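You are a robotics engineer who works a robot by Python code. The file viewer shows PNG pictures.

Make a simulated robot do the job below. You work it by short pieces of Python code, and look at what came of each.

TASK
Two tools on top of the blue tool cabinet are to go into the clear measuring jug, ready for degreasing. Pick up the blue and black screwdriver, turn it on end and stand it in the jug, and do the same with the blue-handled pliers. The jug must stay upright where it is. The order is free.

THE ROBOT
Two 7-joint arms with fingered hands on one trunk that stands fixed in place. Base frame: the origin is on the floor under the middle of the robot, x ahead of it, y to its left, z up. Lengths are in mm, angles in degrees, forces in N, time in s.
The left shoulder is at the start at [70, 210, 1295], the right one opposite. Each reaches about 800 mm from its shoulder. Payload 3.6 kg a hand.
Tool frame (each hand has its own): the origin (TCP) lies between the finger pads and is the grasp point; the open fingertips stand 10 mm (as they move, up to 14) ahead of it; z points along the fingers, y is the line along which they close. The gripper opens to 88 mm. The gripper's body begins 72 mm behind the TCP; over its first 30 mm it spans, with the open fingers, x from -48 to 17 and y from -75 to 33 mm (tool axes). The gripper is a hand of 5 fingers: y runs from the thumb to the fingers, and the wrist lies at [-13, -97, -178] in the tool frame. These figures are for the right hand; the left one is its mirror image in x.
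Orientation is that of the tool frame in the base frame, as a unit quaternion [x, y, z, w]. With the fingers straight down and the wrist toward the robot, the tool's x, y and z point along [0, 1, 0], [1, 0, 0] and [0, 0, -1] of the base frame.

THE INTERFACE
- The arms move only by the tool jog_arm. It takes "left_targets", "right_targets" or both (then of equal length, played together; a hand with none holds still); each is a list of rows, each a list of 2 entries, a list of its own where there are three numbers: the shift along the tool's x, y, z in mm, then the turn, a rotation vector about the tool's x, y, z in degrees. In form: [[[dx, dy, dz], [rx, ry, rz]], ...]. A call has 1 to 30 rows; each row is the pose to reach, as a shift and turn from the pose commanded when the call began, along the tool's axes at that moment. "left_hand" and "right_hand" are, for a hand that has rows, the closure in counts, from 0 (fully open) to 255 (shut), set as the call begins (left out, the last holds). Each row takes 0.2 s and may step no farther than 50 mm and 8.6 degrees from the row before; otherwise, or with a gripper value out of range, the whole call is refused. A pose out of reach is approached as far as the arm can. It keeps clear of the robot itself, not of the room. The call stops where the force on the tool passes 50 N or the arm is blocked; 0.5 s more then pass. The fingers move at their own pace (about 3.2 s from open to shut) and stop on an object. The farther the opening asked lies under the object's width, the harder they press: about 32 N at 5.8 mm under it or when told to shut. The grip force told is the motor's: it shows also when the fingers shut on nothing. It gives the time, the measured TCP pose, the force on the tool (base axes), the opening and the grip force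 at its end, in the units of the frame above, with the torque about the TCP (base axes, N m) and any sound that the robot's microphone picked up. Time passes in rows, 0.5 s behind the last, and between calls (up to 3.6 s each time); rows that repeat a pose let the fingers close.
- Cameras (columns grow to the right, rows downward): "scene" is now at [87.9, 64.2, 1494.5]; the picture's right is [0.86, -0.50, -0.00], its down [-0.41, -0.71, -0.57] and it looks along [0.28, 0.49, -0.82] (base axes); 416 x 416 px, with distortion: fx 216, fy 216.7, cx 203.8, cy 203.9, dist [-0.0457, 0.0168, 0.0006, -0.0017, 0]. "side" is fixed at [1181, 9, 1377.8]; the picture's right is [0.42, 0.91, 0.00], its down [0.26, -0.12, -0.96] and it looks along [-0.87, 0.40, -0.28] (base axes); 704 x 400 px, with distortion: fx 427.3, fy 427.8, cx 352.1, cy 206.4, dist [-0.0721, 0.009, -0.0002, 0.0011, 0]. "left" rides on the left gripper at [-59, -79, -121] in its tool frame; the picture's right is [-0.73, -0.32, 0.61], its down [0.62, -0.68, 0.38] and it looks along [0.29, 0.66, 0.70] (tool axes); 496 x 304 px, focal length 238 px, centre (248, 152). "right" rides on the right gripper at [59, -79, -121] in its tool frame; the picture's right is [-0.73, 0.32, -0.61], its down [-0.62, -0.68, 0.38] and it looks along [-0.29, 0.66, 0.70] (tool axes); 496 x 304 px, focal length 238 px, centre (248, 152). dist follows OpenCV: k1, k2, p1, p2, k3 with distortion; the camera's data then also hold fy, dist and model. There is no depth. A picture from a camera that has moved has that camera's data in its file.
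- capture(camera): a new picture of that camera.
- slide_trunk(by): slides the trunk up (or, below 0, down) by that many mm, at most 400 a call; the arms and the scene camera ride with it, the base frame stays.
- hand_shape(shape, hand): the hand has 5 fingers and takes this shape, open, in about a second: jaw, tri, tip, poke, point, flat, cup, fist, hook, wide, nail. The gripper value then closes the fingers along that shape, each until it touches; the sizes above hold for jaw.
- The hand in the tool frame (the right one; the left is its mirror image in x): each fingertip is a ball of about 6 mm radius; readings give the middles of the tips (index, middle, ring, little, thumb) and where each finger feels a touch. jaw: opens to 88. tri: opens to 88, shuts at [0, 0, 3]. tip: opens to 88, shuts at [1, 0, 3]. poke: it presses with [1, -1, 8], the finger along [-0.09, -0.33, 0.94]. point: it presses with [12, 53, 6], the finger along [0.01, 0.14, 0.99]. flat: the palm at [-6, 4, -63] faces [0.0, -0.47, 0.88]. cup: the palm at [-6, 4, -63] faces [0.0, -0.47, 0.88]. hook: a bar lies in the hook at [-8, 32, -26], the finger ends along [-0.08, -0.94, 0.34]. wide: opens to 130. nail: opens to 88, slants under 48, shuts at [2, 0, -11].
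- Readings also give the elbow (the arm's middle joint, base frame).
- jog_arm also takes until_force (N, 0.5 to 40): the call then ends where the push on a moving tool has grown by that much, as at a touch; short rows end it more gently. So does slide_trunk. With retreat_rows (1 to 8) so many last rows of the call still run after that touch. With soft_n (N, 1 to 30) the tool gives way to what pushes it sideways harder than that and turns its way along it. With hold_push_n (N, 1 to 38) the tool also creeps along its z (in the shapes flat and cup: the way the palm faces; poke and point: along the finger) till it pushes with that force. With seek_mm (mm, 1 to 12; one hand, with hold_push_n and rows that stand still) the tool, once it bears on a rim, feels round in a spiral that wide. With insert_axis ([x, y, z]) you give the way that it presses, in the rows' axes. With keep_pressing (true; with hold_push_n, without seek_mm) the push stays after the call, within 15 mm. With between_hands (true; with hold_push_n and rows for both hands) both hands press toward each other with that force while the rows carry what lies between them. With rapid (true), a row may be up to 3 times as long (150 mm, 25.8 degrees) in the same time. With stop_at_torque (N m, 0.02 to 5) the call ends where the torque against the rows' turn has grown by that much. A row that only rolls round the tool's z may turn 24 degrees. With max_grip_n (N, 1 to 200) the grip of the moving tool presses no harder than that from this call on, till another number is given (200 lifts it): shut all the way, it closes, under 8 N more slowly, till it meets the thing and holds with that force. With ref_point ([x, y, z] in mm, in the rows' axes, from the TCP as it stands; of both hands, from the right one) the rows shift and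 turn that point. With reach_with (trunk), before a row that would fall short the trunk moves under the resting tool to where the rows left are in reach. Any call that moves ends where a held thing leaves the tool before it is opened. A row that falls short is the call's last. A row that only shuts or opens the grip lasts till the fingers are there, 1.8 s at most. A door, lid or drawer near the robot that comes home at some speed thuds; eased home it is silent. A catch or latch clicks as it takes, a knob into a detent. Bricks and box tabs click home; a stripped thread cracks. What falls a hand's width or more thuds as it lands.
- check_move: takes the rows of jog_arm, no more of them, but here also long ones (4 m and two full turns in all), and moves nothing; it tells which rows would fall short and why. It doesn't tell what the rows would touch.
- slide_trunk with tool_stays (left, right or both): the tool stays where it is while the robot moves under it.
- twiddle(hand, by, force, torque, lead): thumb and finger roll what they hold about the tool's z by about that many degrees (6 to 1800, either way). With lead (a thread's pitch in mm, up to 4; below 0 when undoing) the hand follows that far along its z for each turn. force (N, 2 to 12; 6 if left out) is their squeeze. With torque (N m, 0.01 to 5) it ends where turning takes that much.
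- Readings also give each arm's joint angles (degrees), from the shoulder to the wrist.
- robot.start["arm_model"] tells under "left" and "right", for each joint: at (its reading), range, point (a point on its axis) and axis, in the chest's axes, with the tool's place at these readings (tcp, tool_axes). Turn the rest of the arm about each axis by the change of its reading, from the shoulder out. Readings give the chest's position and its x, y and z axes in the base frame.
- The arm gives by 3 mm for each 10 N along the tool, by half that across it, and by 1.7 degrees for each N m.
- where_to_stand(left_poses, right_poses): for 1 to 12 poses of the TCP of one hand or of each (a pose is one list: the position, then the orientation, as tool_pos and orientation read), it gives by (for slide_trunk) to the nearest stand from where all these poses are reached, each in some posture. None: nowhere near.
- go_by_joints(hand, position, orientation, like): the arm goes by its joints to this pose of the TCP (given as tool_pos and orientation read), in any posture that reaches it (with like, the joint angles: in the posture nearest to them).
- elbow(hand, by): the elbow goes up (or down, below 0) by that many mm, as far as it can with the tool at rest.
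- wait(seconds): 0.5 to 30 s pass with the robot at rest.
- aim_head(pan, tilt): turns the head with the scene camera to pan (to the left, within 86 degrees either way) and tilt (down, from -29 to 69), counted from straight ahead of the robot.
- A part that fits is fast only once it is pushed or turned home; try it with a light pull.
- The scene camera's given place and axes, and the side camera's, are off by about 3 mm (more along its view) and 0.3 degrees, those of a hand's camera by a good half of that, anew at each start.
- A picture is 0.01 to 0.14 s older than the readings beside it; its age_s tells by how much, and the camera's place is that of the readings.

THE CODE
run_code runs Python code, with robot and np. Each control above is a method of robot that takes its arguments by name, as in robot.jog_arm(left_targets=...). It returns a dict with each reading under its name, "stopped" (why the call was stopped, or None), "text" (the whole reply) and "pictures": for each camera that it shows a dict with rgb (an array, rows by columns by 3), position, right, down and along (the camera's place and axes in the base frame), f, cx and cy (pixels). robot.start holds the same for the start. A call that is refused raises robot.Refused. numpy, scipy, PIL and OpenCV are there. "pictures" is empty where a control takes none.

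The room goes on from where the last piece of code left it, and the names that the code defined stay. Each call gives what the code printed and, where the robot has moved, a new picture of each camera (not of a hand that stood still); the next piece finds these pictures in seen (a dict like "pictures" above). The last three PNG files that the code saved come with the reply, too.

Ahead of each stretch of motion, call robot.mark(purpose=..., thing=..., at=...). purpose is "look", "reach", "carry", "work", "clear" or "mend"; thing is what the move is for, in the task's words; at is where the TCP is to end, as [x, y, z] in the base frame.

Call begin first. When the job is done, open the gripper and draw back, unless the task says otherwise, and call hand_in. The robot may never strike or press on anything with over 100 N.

Request:
begin()

```text
The code runs in /workdir/runs/start0.
time_s: 0.0
left_tool_pos: [307.4, 458.2, 1308.0]
left_orientation: [0.707, 0.707, 0.0, 0.0]
left_ft_force: [-0.7, 0.8, 0.6]
left_wrist_torque: [0.0, 0.0, 0.0]
left_grip_width: 87.6
left_grasp_force: 0.1
left_shape: jaw
left_fingertips: [[-4.7, 49.0, 2.0], [9.2, 49.2, 3.0], [22.5, 50.0, 0.4], [36.4, 47.2, -15.9], [0.4, -50.0, 1.0]]
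left_joint angles: [63.4, 125.7, -37.8, 119.8, 115.5, -70.0, 5.7]
left_elbow: [-66.6, 471.6, 1389.4]
right_tool_pos: [410.8, 9.2, 1315.1]
right_orientation: [0.707, 0.707, -0.001, 0.0]
right_ft_force: [0.0, 0.2, 0.1]
right_wrist_torque: [-0.03, 0.01, -0.05]
right_grip_width: 87.8
right_grasp_force: 0.1
right_shape: jaw
right_fingertips: [[5.0, 48.8, 2.3], [-8.8, 50.1, 3.2], [-23.1, 50.2, 0.0], [-34.9, 48.3, -16.1], [-0.2, -50.0, 1.4]]
right_joint angles: [138.7, 21.1, -99.5, 114.1, 97.8, -80.8, 91.4]
right_elbow: [269.3, -293.7, 1515.8]
trunk travel left (down, up): [-831.0, 109.0]
chest position: [1.0, 2.6, 1295.6]
chest axes: [[1.0, 0.0, -0.0013], [0.0, 1.0, -0.0014], [0.0013, 0.0014, 1.0]]
head pan, tilt: [59.9, 55.3]
at 0 s; pictures: scene, right, left, side
```

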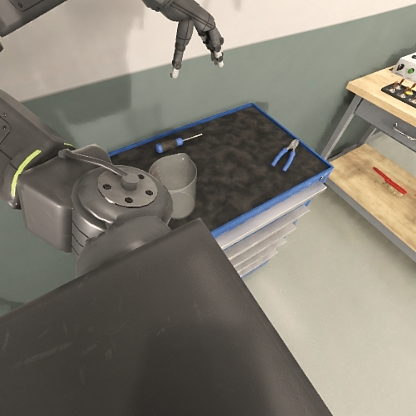

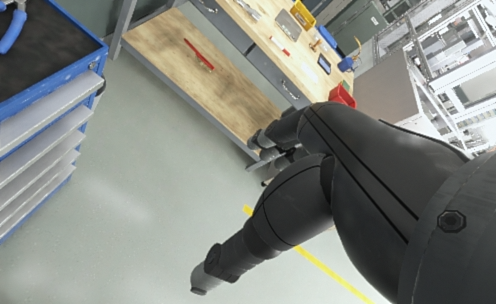

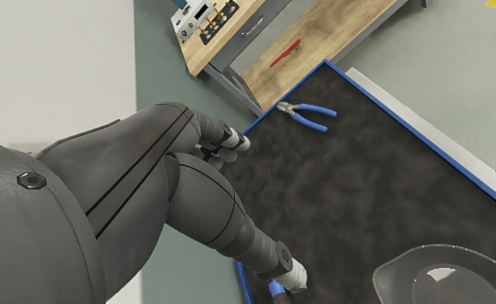

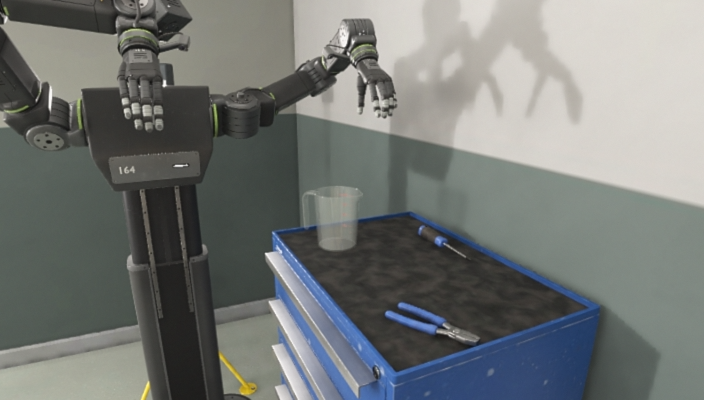

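```python
from PIL import Image
import cv2, json
S=robot.start
print(S.keys())
for k,p in S['pictures'].items():
    print(k,{a:(b if a!='rgb' else b.shape) for a,b in p.items()})
print(S['arm_model'])
def up(p,name,box=None,s=4):
    im=Image.fromarray(p['rgb'])
    if box: im=im.crop(box)
    im=im.resize((im.width*s,im.height*s),Image.BICUBIC); im.save(name)
P=S['pictures']
up(P['side'],'a.png',(260,170,620,400),4)
up(P['scene'],'b.png',(100,80,350,260),6)
up(P['left'],'c.png',None,3)
```

```text
dict_keys(['stopped', 'text', 'time_s', 'left_tool_pos', 'left_orientation', 'left_ft_force', 'left_wrist_torque', 'left_grip_width', 'left_grasp_force', 'left_shape', 'left_fingertips', 'left_joint angles', 'left_elbow', 'right_tool_pos', 'right_orientation', 'right_ft_force', 'right_wrist_torque', 'right_grip_width', 'right_grasp_force', 'right_shape', 'right_fingertips', 'right_joint angles', 'right_elbow', 'trunk travel left (down, up)', 'chest position', 'chest axes', 'head pan, tilt', 'pictures', 'arm_model'])
scene {'position': array([  87.9,   64.2, 1494.5]), 'right': array([ 8.649e-01, -5.019e-01, -4.000e-04]), 'down': array([-0.4132, -0.7116, -0.5682]), 'along': array([ 0.2849,  0.4916, -0.8229]), 'f': 216.0, 'cx': 203.8, 'cy': 203.9, 'fy': 216.7, 'dist': array([-0.0457,  0.0168,  0.0006, -0.0017,  0.    ]), 'model': 'radial', 'age_s': 0.045, 'rgb': (416, 416, 3)}
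right {'position': array([ 332.1,   69.4, 1434.9]), 'right': array([ 0.3227, -0.7259,  0.6075]), 'down': array([-0.6822, -0.6232, -0.3824]), 'along': array([ 0.6561, -0.2911, -0.6963]), 'f': 238.0, 'cx': 248.0, 'cy': 152.0, 'age_s': 0.036, 'rgb': (304, 496, 3)}
left {'position': array([ 228.1,  399.2, 1428.4]), 'right': array([-0.3222, -0.7262, -0.6073]), 'down': array([-0.6816,  0.6232, -0.3836]), 'along': array([ 0.6569,  0.2903, -0.6958]), 'f': 238.0, 'cx': 248.0, 'cy': 152.0, 'age_s': 0.032, 'rgb': (304, 496, 3)}
side {'position': array([1181. ,    9. , 1377.8]), 'right': array([0.4218, 0.9067, 0.    ]), 'down': array([ 0.2579, -0.12  , -0.9587]), 'along': array([-0.8693,  0.4043, -0.2844]), 'f': 427.3, 'cx': 352.1, 'cy': 206.4, 'fy': 427.8, 'dist': array([-0.0721,  0.009 , -0.0002,  0.0011,  0.    ]), 'model': 'radial', 'age_s': 0.117, 'rgb': (400, 704, 3)}
{'left': {'at': [63.41, 125.65, -37.78, 119.77, 115.51, -70.03, 5.73], 'range': [[-66.0, 170.0], [-23.0, 147.0], [-147.0, 147.0], [2.0, 144.0], [-164.0, 164.0], [-81.0, 81.0], [-172.0, 172.0]], 'point': [[68.4, 140.5, 0.4], [68.4, 208.4, 0.5], [20.4, 283.2, 24.6], [-68.4, 468.0, 94.9], [18.7, 484.9, 135.7], [207.2, 466.3, 193.4], [240.4, 466.4, 149.6]], 'axis': [[0.0, -1.0, -0.0014], [0.4465, -0.0013, 0.8948], [0.5216, -0.8122, -0.2614], [0.3012, 0.4619, -0.8342], [-0.9519, 0.0939, -0.2916], [-0.0788, -0.9949, -0.063], [-0.6034, -0.0027, 0.7974]], 'slides': [False, False, False, False, False, False, False], 'tcp': [304.4, 454.3, 15.7], 'tool_axes': [[-0.0008, 1.0, 0.0028], [1.0, 0.0008, 0.002], [0.002, 0.0028, -1.0]]}, 'right': {'at': [138.65, 21.1, -99.55, 114.07, 97.85, -80.79, 91.44], 'range': [[-66.0, 170.0], [-23.0, 147.0], [-147.0, 147.0], [2.0, 144.0], [-164.0, 164.0], [-81.0, 81.0], [-172.0, 172.0]], 'point':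 [[68.4, -144.2, 0.0], [68.4, -212.1, -0.1], [125.0, -245.4, 64.4], [267.6, -296.1, 219.5], [295.4, -202.8, 226.9], [310.6, -7.3, 199.0], [343.7, -7.3, 155.1]], 'axis': [[0.0, -1.0, -0.0014], [0.7515, 0.0009, -0.6597], [0.6154, -0.361, 0.7006], [-0.7017, 0.1538, 0.6956], [0.0767, 0.9871, -0.1408], [0.7975, 0.024, 0.6029], [0.603, 0.0015, -0.7977]], 'slides': [False, False, False, False, False, False, False], 'tcp': [407.7, 5.6, 21.3], 'tool_axes': [[0.0, 1.0, 0.0019], [1.0, 0.0, 0.0015], [0.0015, 0.0019, -1.0]]}}
at 0 s; pictures: a.png, b.png, c.png
```

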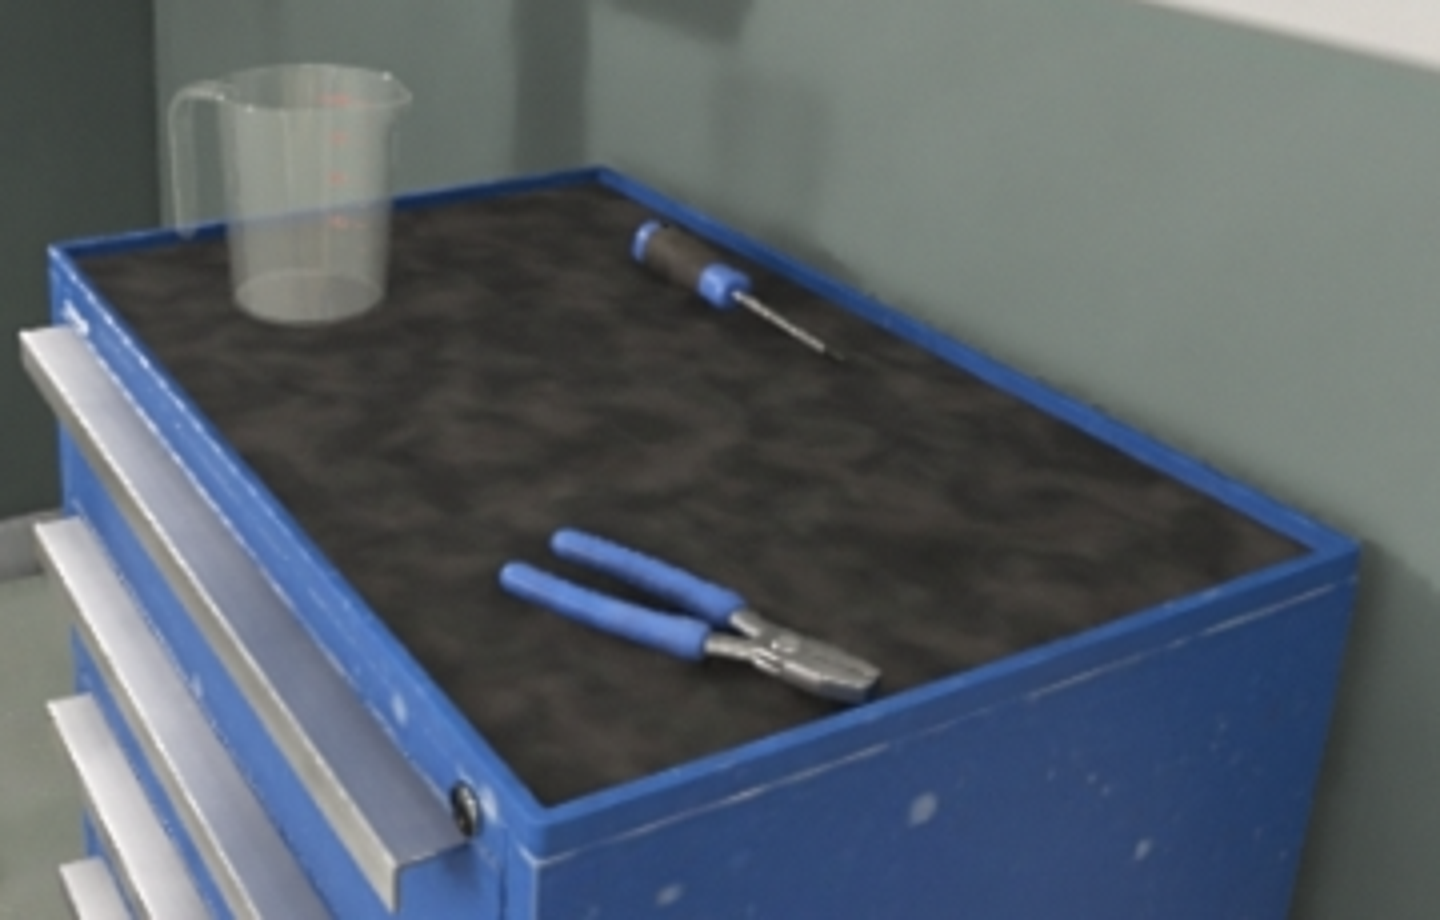

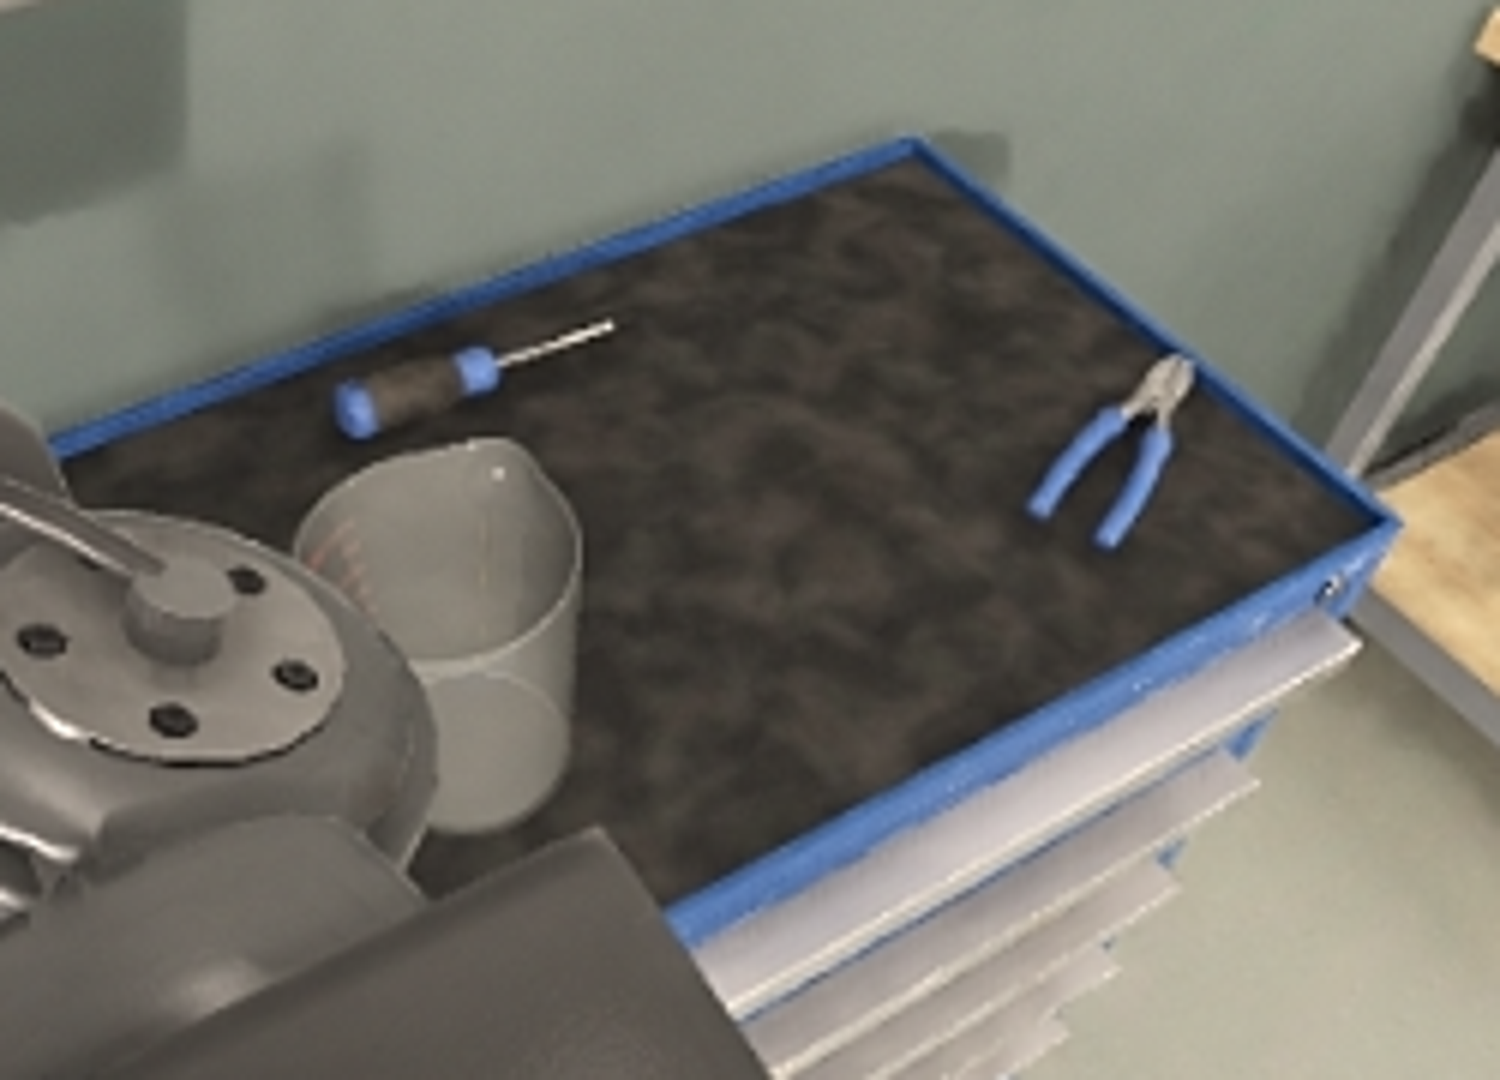

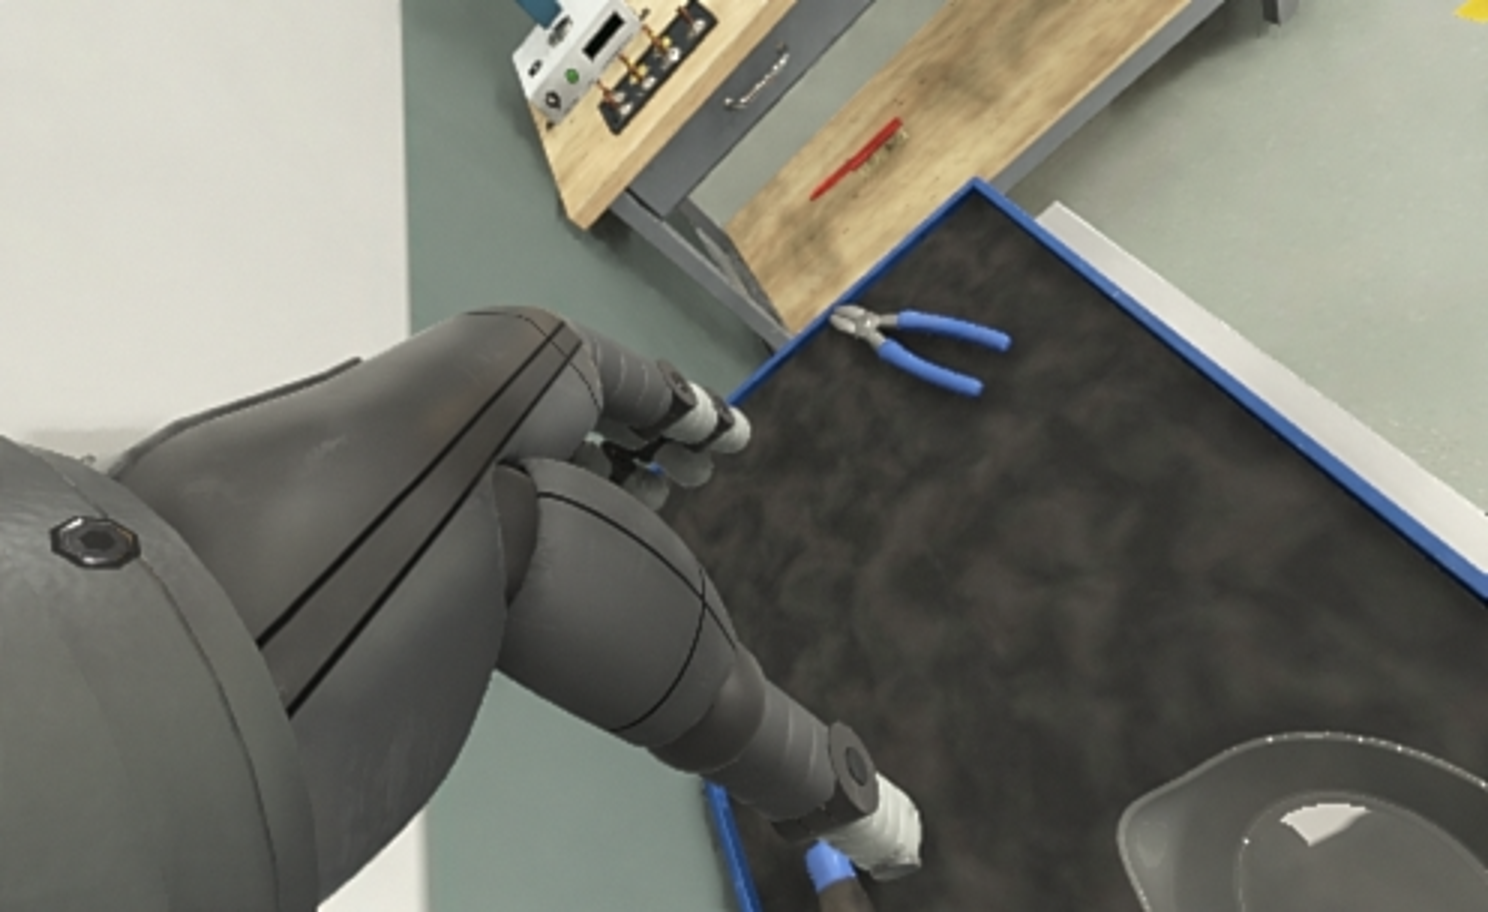

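```python
from scipy.spatial.transform import Rotation as Rot, Slerp
np.set_printoptions(precision=1,suppress=True,linewidth=160)
def Kof(p): return np.array([[p['f'],0,p['cx']],[0,p.get('fy',p['f']),p['cy']],[0,0,1.]])
def Rof(p):
    M=np.array([p['right'],p['down'],p['along']],float).T
    u,s,vt=np.linalg.svd(M); return u@vt
def ray(p,uv):
    d=np.array(p.get('dist',np.zeros(5)),float)
    n=cv2.undistortPoints(np.array([[uv]],float),Kof(p),d)[0,0]
    v=Rof(p)@np.array([n[0],n[1],1.]); return np.array(p['position'],float),v/np.linalg.norm(v)
def proj(p,X):
    X=np.atleast_2d(np.array(X,float)); c=(X-p['position'])@Rof(p)
    o,_=cv2.projectPoints(c,np.zeros(3),np.zeros(3),Kof(p),np.array(p.get('dist',np.zeros(5)),float)); return o[:,0]
def tri(obs):
    A=np.zeros((3,3));b=np.zeros(3)
    for p,uv in obs:
        o,v=ray(p,uv); M=np.eye(3)-np.outer(v,v); A+=M;b+=M@o
    X=np.linalg.solve(A,b)
    return X,[np.round(proj(p,X)[0]-uv,1) for p,uv in obs]
def onz(p,uv,z):
    o,v=ray(p,uv); return o+v*(z-o[2])/v[2]
sd=lambda x,y:(P['side'],(260+x/4-.5,170+y/4-.5))
sc=lambda x,y:(P['scene'],(100+x/6-.5,80+y/6-.5))
lf=lambda x,y:(P['left'],(x/3-.5,y/3-.5))
pts={'corner front right':[sd(535,828),sc(1400,520),lf(975,180)],
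'corner back right':[sd(1358,543),sc(915,138)],
'pl handle A end':[sd(562,542),sc(1038,510),lf(976,388)],
'pl handle B end':[sd(510,575),sc(1106,540),lf(1005,342)],
'pl A collar':[sd(738,612),sc(1115,412),lf(882,346)],
'pl B collar':[sd(705,642),sc(1160,428),lf(900,320)],
'pl tip':[sd(872,685),sc(1183,360),lf(833,315)],
'sd collar':[sd(738,293),sc(497,364)],
'sd tip':[sd(828,350),sc(612,325)],
'sd butt':[sd(642,238),sc(340,411)],
'jug spout':[sd(410,95),sc(510,440),lf(1122,825)],
}
for k,v in pts.items(): print(k,*tri(v))
```

```text
corner front right [734.2 286.4 967.1] [array([ 2.1, -2.2]), array([1.3, 1.1]), array([-0.2,  1.1])]
corner back right [732.2 744.9 966.5] [array([ 0.3, -0.4]), array([0. , 0.2])]
pl handle A end [559.4 399.5 966.5] [array([ 0.1, -0.8]), array([1.3, 0.3]), array([-0.3,  1.8])]
pl handle B end [576.2 361.8 967.2] [array([ 0.2, -0.9]), array([1.2, 0.4]), array([-0.3,  1.6])]
pl A collar [651.1 435.4 970.8] [array([ 0.5, -1.4]), array([1.5, 0.6]), array([-0.3,  1.8])]
pl B collar [663.  410.3 970.1] [array([ 1. , -1.8]), array([1.2, 1.1]), array([-0.5,  1.3])]
pl tip [721.5 451.7 970.8] [array([ 0.9, -1.4]), array([1. , 0.5]), array([0.1, 1.1])]
sd collar [343.3 662.6 972.6] [array([ 0.1, -0.2]), array([0. , 0.1])]
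sd tip [428.2 668.  964.8] [array([ 0.2, -0.3]), array([0.1, 0.3])]
sd butt [239.6 658.8 980. ] [array([ 0.7, -0.9]), array([0.3, 0.9])]
jug spout [ 262.4  461.5 1107. ] [array([-0.7,  0.4]), array([ 0.8, -0.5]), array([-0.4,  2.5])]
at 0 s; pictures: none, as the robot has not moved
```

```python
def avgcap(c,n=4):
    ps=[robot.capture(camera=c)['pictures'][c] for i in range(n)]
    p=dict(ps[0]); p['rgb']=np.mean([q['rgb'].astype(float) for q in ps],0).round().astype(np.uint8); return p
r=robot.capture(camera='side'); print(r.keys(), r['text'])
A={c:avgcap(c) for c in ['side','scene','left','right']}
from PIL import ImageDraw
def zoom(p,name,box,s,marks=(),gam=1.0,grid=10,lines=()):
    a=(255*(p['rgb']/255.)**gam).astype(np.uint8)
    im=Image.fromarray(a).crop(box); im=im.resize((im.width*s,im.height*s),Image.LANCZOS)
    d=ImageDraw.Draw(im)
    f=lambda u,v:((u+.5-box[0])*s,(v+.5-box[1])*s)
    if grid:
        for u in range((box[0]//grid+1)*grid,box[2],grid):
            x,_=f(u,0); d.line([x,0,x,8],fill='yellow'); d.text((x+2,8),str(u),fill='yellow')
        for v in range((box[1]//grid+1)*grid,box[3],grid):
            _,y=f(0,v); d.line([0,y,8,y],fill='yellow'); d.text((10,y-4),str(v),fill='yellow')
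    for X in marks:
        for u,v in proj(p,X):
            x,y=f(u,v); d.ellipse([x-2,y-2,x+2,y+2],fill='red')
    for L in lines:
        q=[f(u,v) for u,v in proj(p,L)]; d.line(q,fill='lime')
    if name: im.save(name)
    return im
zoom(A['side'],'a.png',(290,175,380,260),12)
zoom(A['scene'],'b.png',(135,120,215,225),10,gam=.8)
zoom(A['left'],'c.png',(356,224,496,304),10,gam=.8)
```

```text
dict_keys(['stopped', 'text', 'taken', 'pictures']) taken
at 0 s; pictures: a.png, b.png, c.png
```

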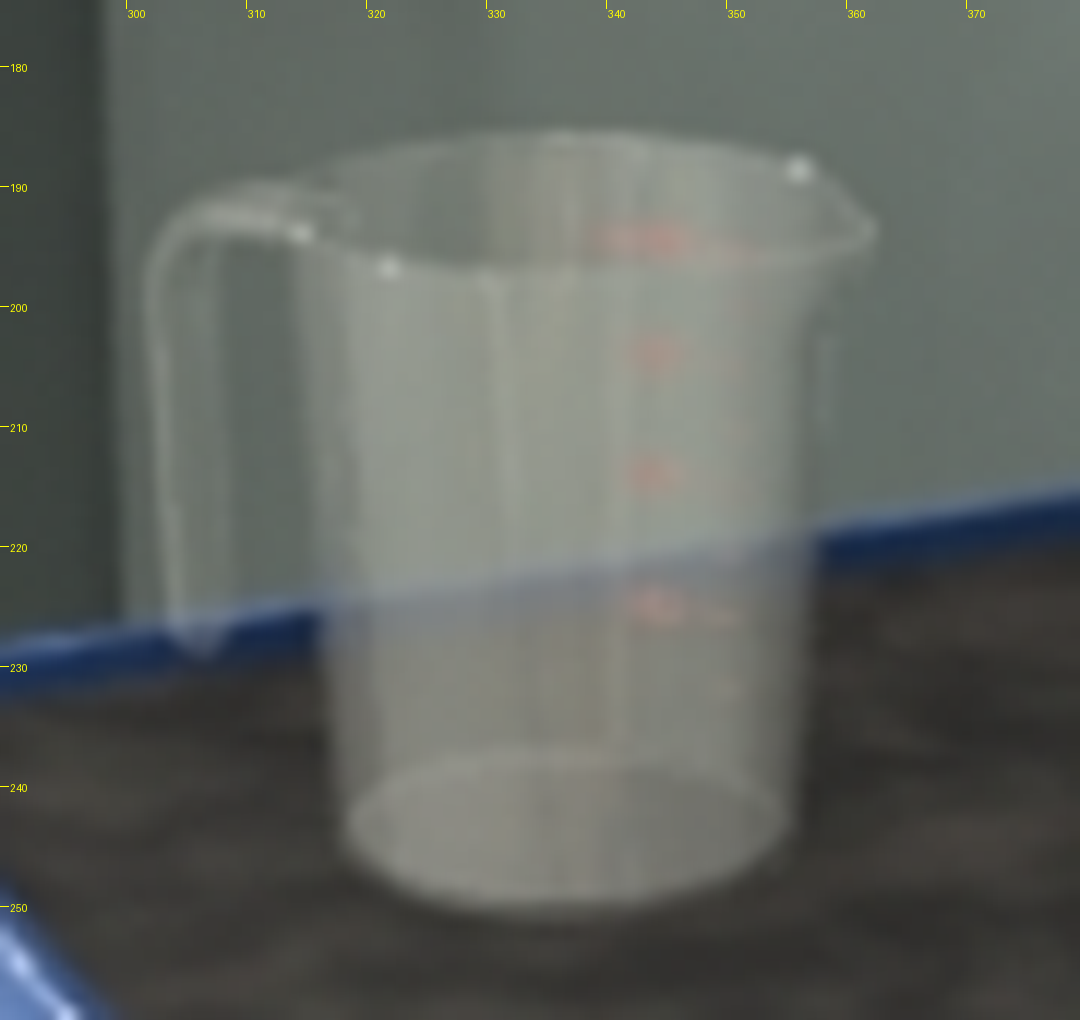

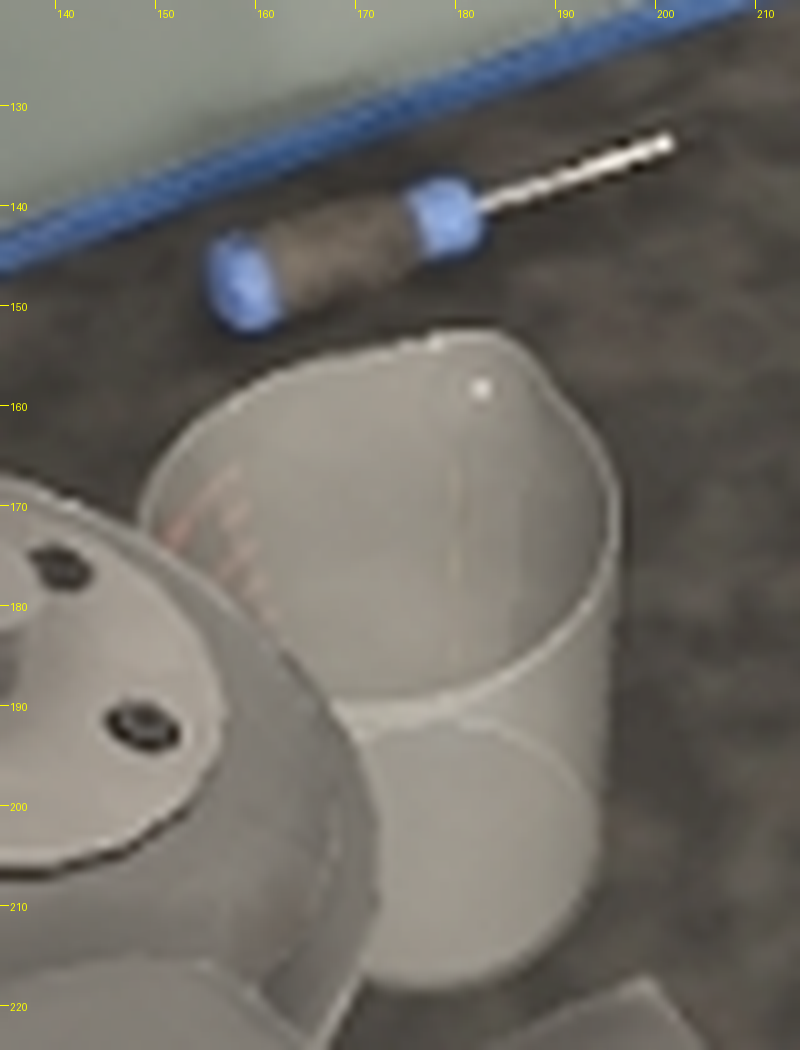

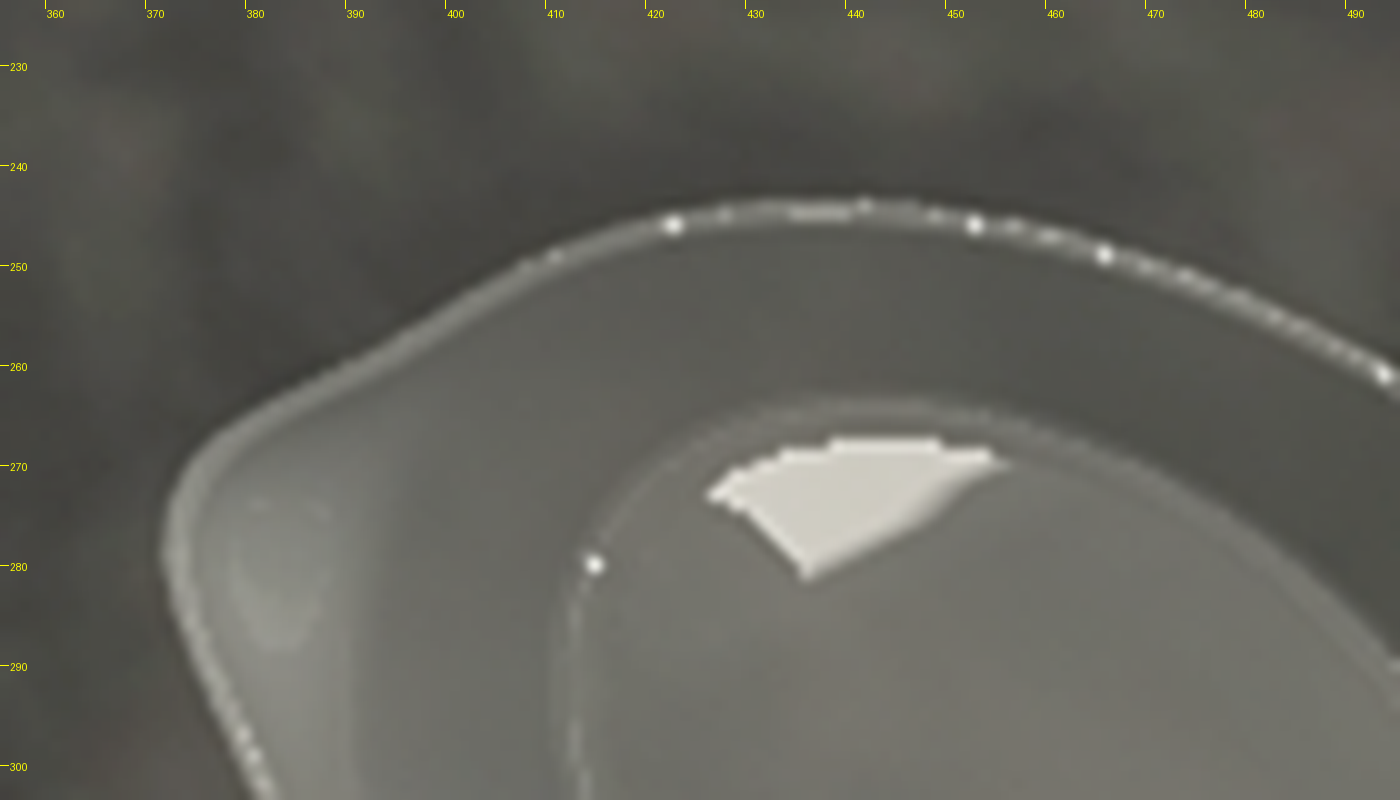

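```python
from scipy.optimize import least_squares
def Z(c,box,s): return lambda x,y:(A[c],(box[0]+x/s-.5,box[1]+y/s-.5))
zs=Z('side',(290,175),12); zc=Z('scene',(135,120),10); zl=Z('left',(356,224),10)
rim=[zs(*q) for q in [(302,233),(388,266),(480,272),(570,132),(450,140),(350,162),(680,140),(285,200)]]+[zc(*q) for q in [(143,520),(175,455),(232,405),(612,480),(617,520),(590,603),(520,668),(440,700),(370,708)]]+[zl(*q) for q in [(673,225),(820,210),(975,225),(1104,254),(1240,297),(1383,374)]]
bot=[zs(*q) for q in [(345,825),(400,780),(560,750),(720,772),(792,820),(730,885),(560,912),(420,890)]]+[zc(*q) for q in [(450,718),(550,755),(598,830),(560,935),(430,988),(380,728)]]+[zl(*q) for q in [(594,565),(573,680),(680,460),(880,403),(1060,432),(1240,525),(1390,665)]]
def circ(c,r,n=73):
    t=np.linspace(0,2*np.pi,n); return np.c_[c[0]+r*np.cos(t),c[1]+r*np.sin(t),np.full(n,c[2])]
def fitc(obs,x0):
    def res(x):
        o=[]
        for p,uv in obs:
            q=proj(p,circ(x[:3],x[3],1500)); o.append(np.min(np.linalg.norm(q-uv,axis=1)))
        return o
    s=least_squares(res,x0,diff_step=1e-4); return s.x,np.array(s.fun)
print(fitc(rim,[215,420,1107,55])); print(fitc(bot,[215,420,960,48]))
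zoom(A['side'],'a.png',(375,290,495,360),12,gam=.8)
zoom(A['side'],'b.png',(400,205,490,275),14,gam=.7)
zoom(A['left'],'c.png',(265,85,350,145),14,gam=.8)
```

```text
(array([ 208. ,  417. , 1105.9,   59.8]), array([0. , 0.6, 0.2, 0.1, 0.2, 0.4, 0.3, 0.5, 0.7, 0.2, 0.3, 2.2, 2.2, 1.4, 0.6, 0.3, 0.1, 0.4, 0.5, 0.4, 0.4, 0.8, 0. ]))
(array([208.6, 416.5, 963.5,  48.2]), array([0.2, 0.1, 0.1, 0.1, 0.6, 0.3, 0.1, 0.1, 0.2, 1. , 1.4, 0.9, 0.1, 0.8, 0.1, 0.6, 0.3, 0.6, 0.7, 0.2, 0.6]))
at 0 s; pictures: a.png, b.png, c.png
```

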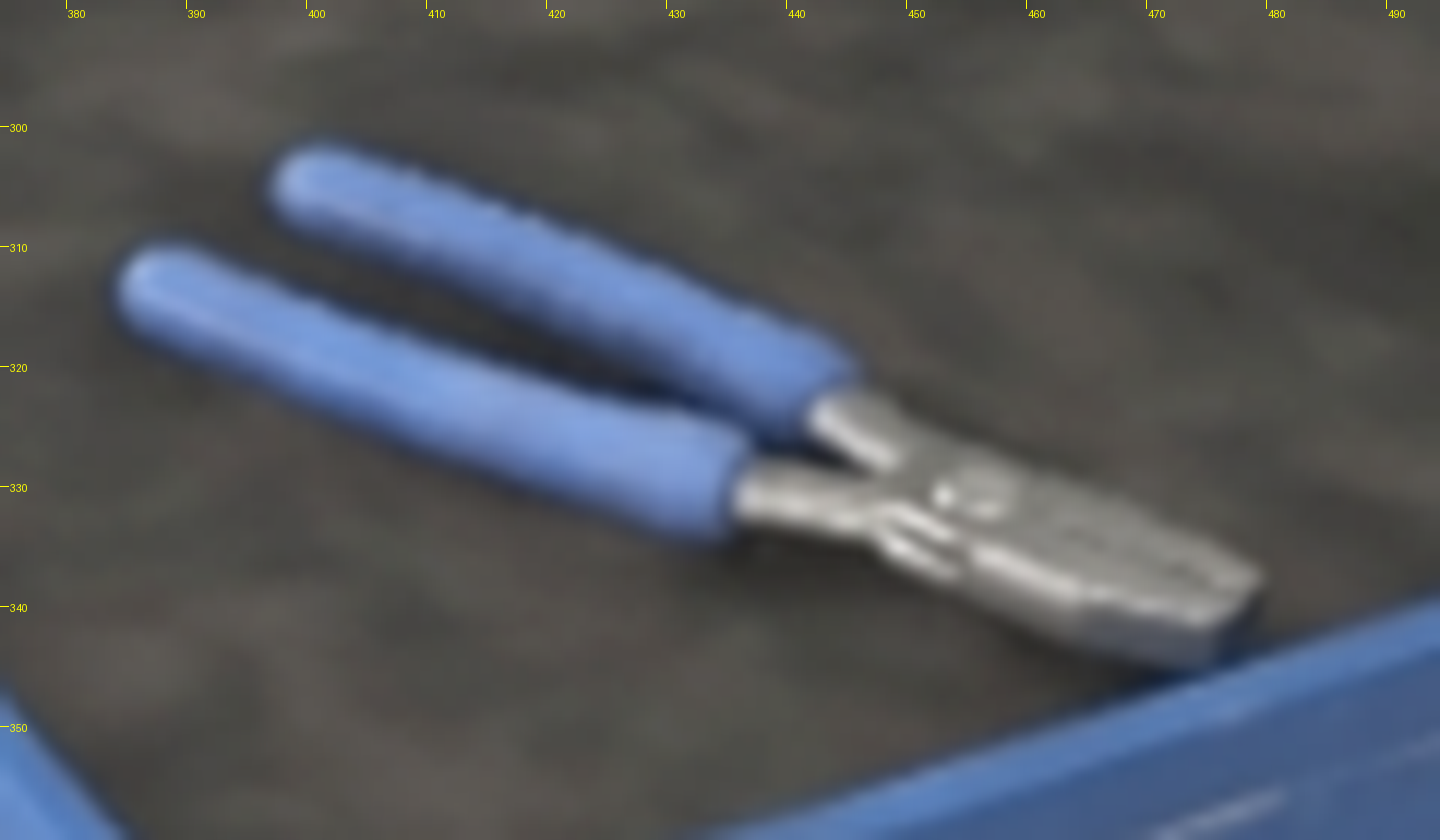

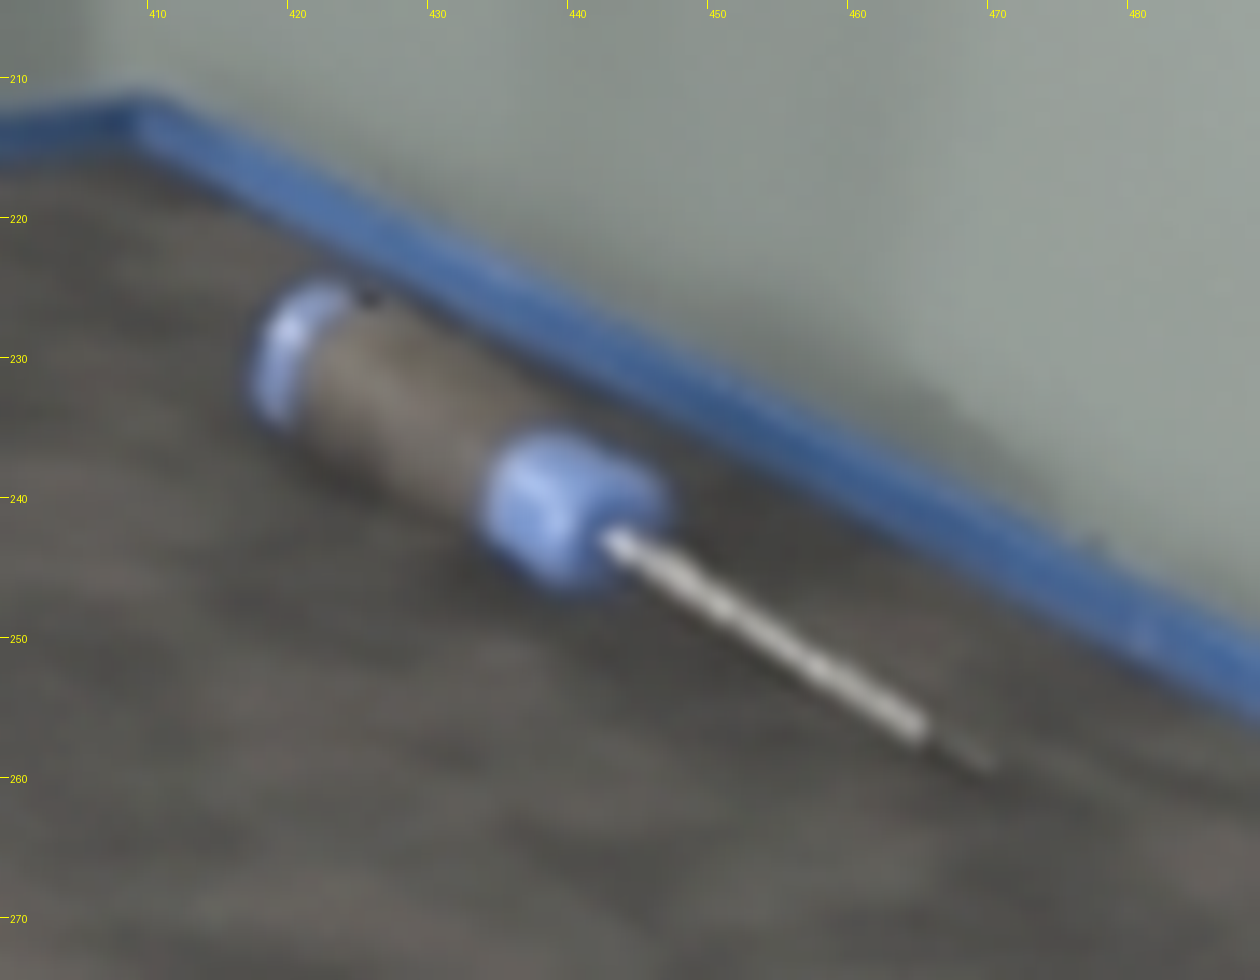

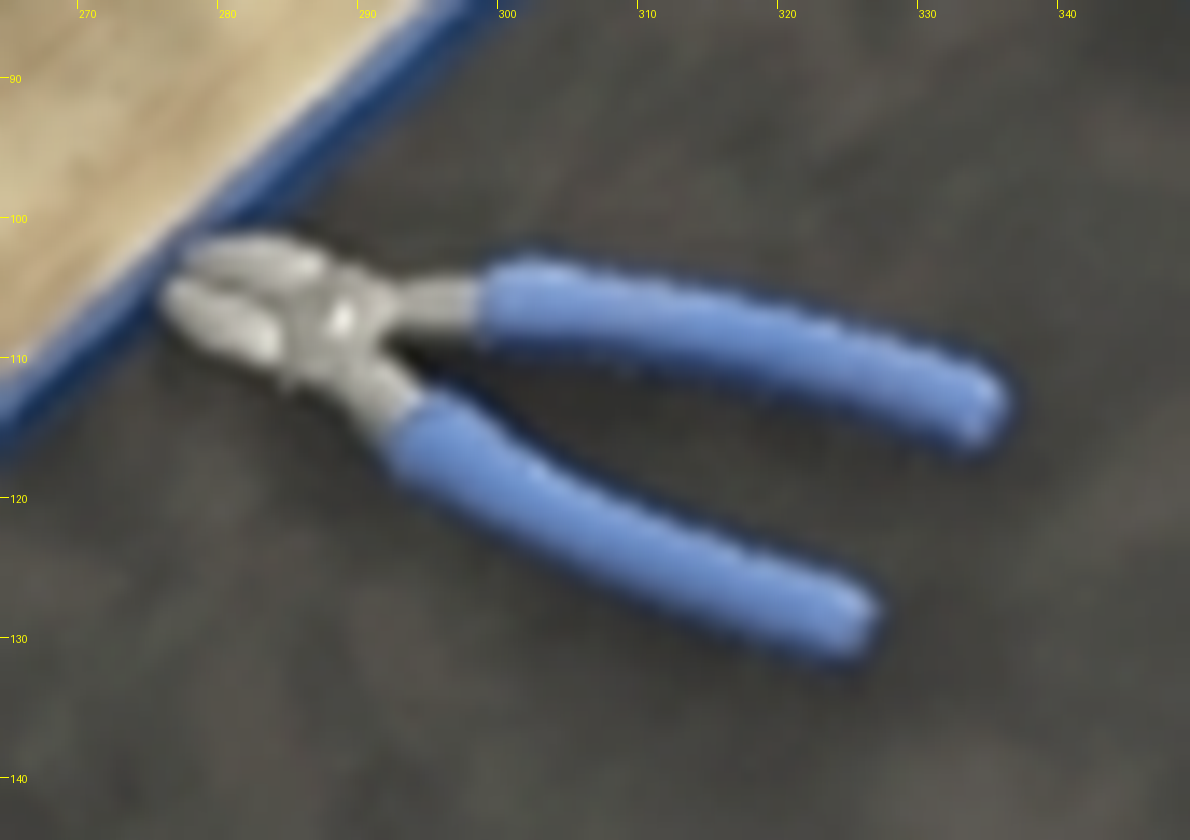

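```python
# wall: the green/white boundary line
def edge_pts(p,cols=None,rows=None,rng=None):
    g=p['rgb'].astype(float).mean(2); o=[]
    for c in (cols or []):
        s=np.abs(np.diff(g[rng(c)[0]:rng(c)[1],c])); o.append((c,rng(c)[0]+np.argmax(s)+.5))
    for r in (rows or []):
        s=np.abs(np.diff(g[r,rng(r)[0]:rng(r)[1]])); o.append((rng(r)[0]+np.argmax(s)+.5,r))
    return o
E=[(A['side'],q) for q in edge_pts(A['side'],cols=[320,480,560,690],rng=lambda c:(100,215))]+[(A['left'],q) for q in edge_pts(A['left'],rows=[10,50,90],rng=lambda r:(120,150))]+[(A['scene'],q) for q in edge_pts(A['scene'],cols=[260,300,340],rng=lambda c:(2,60))]
def res(x):
    o=[]
    for p,uv in E:
        c,v=ray(p,uv); n=np.cross(v,[1,0,0]); n/=np.linalg.norm(n); o.append(n@(np.array([0,x[0],x[1]])-c))
    return o
s=least_squares(res,[780,1200]); print('wall',s.x,s.fun)
# top-down rectified views
def ortho(p,x0,x1,y0,y1,z,s=4,gam=.8):
    xs=np.arange(x0,x1,1/s); ys=np.arange(y1,y0,-1/s); X,Y=np.meshgrid(xs,ys)
    q=proj(p,np.c_[X.ravel(),Y.ravel(),np.full(X.size,z)]).reshape(X.shape+(2,)).astype(np.float32)
    im=cv2.remap((255*(p['rgb']/255.)**gam).astype(np.uint8),q[...,0],q[...,1],cv2.INTER_CUBIC)
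    im=Image.fromarray(im); d=ImageDraw.Draw(im)
    for x in range((x0//20+1)*20,x1,20):
        d.text(((x-x0)*s,0),str(x),fill='yellow')
        for y in range((y0//20+1)*20,y1,20):
            a,b=(x-x0)*s,(y1-y)*s; d.line([a-3,b,a+3,b],fill='yellow'); d.line([a,b-3,a,b+3],fill='yellow')
    for y in range((y0//20+1)*20,y1,20): d.text((0,(y1-y)*s),str(y),fill='yellow')
    return im
def sheet(ims,name,cols=2):
    w=max(i.width for i in ims);h=max(i.height for i in ims); n=len(ims)
    o=Image.new('RGB',(w*cols,h*((n+cols-1)//cols)))
    for k,i in enumerate(ims): o.paste(i,((k%cols)*w,(k//cols)*h))
    o.save(name)
sheet([ortho(A[c],540,750,335,480,968) for c in ['side','scene','left','right']],'a.png')
AM=S['arm_model']['left']
def fk(q,chest=np.array([1,2.6,1295.6]),CA=np.array(S['chest axes']).T):
    R=np.eye(3);t=np.zeros(3);pts=[];axs=[]
    for i in range(7):
        p=np.array(AM['point'][i]);a=np.array(AM['axis'][i]);a=a/np.linalg.norm(a)
        pts.append(R@p+t);axs.append(R@a)
        Ri=Rot.from_rotvec(a*np.radians(q[i]-AM['at'][i])).as_matrix()
        t=R@(p-Ri@p)+t;R=R@Ri
    T=R@np.array(AM['tcp'])+t; M=R@np.array(AM['tool_axes']).T
    return CA@T+chest,CA@M,np.array(pts)@CA.T+chest,np.array(axs)@CA.T
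print(fk(S['left_joint angles'])[:3])
```

```text
wall [ 746.2 1202.3] [ 2.9 -0.2 -1.6 -3.4 -0.3 -0.8 -1.1  0.9  0.5  3. ]
(array([ 305.3,  457. , 1310.2]), array([[-0.,  1.,  0.],
       [ 1.,  0.,  0.],
       [ 0.,  0., -1.]]), array([[  69.4,  143.1, 1295.7],
       [  69.4,  211. , 1295.7],
       [  21.4,  285.8, 1319.8],
       [ -67.5,  470.6, 1390.1],
       [  19.7,  487.6, 1430.7],
       [ 208.3,  469.1, 1488. ],
       [ 241.5,  469.2, 1444.2]]))
at 0 s; pictures: a.png
```

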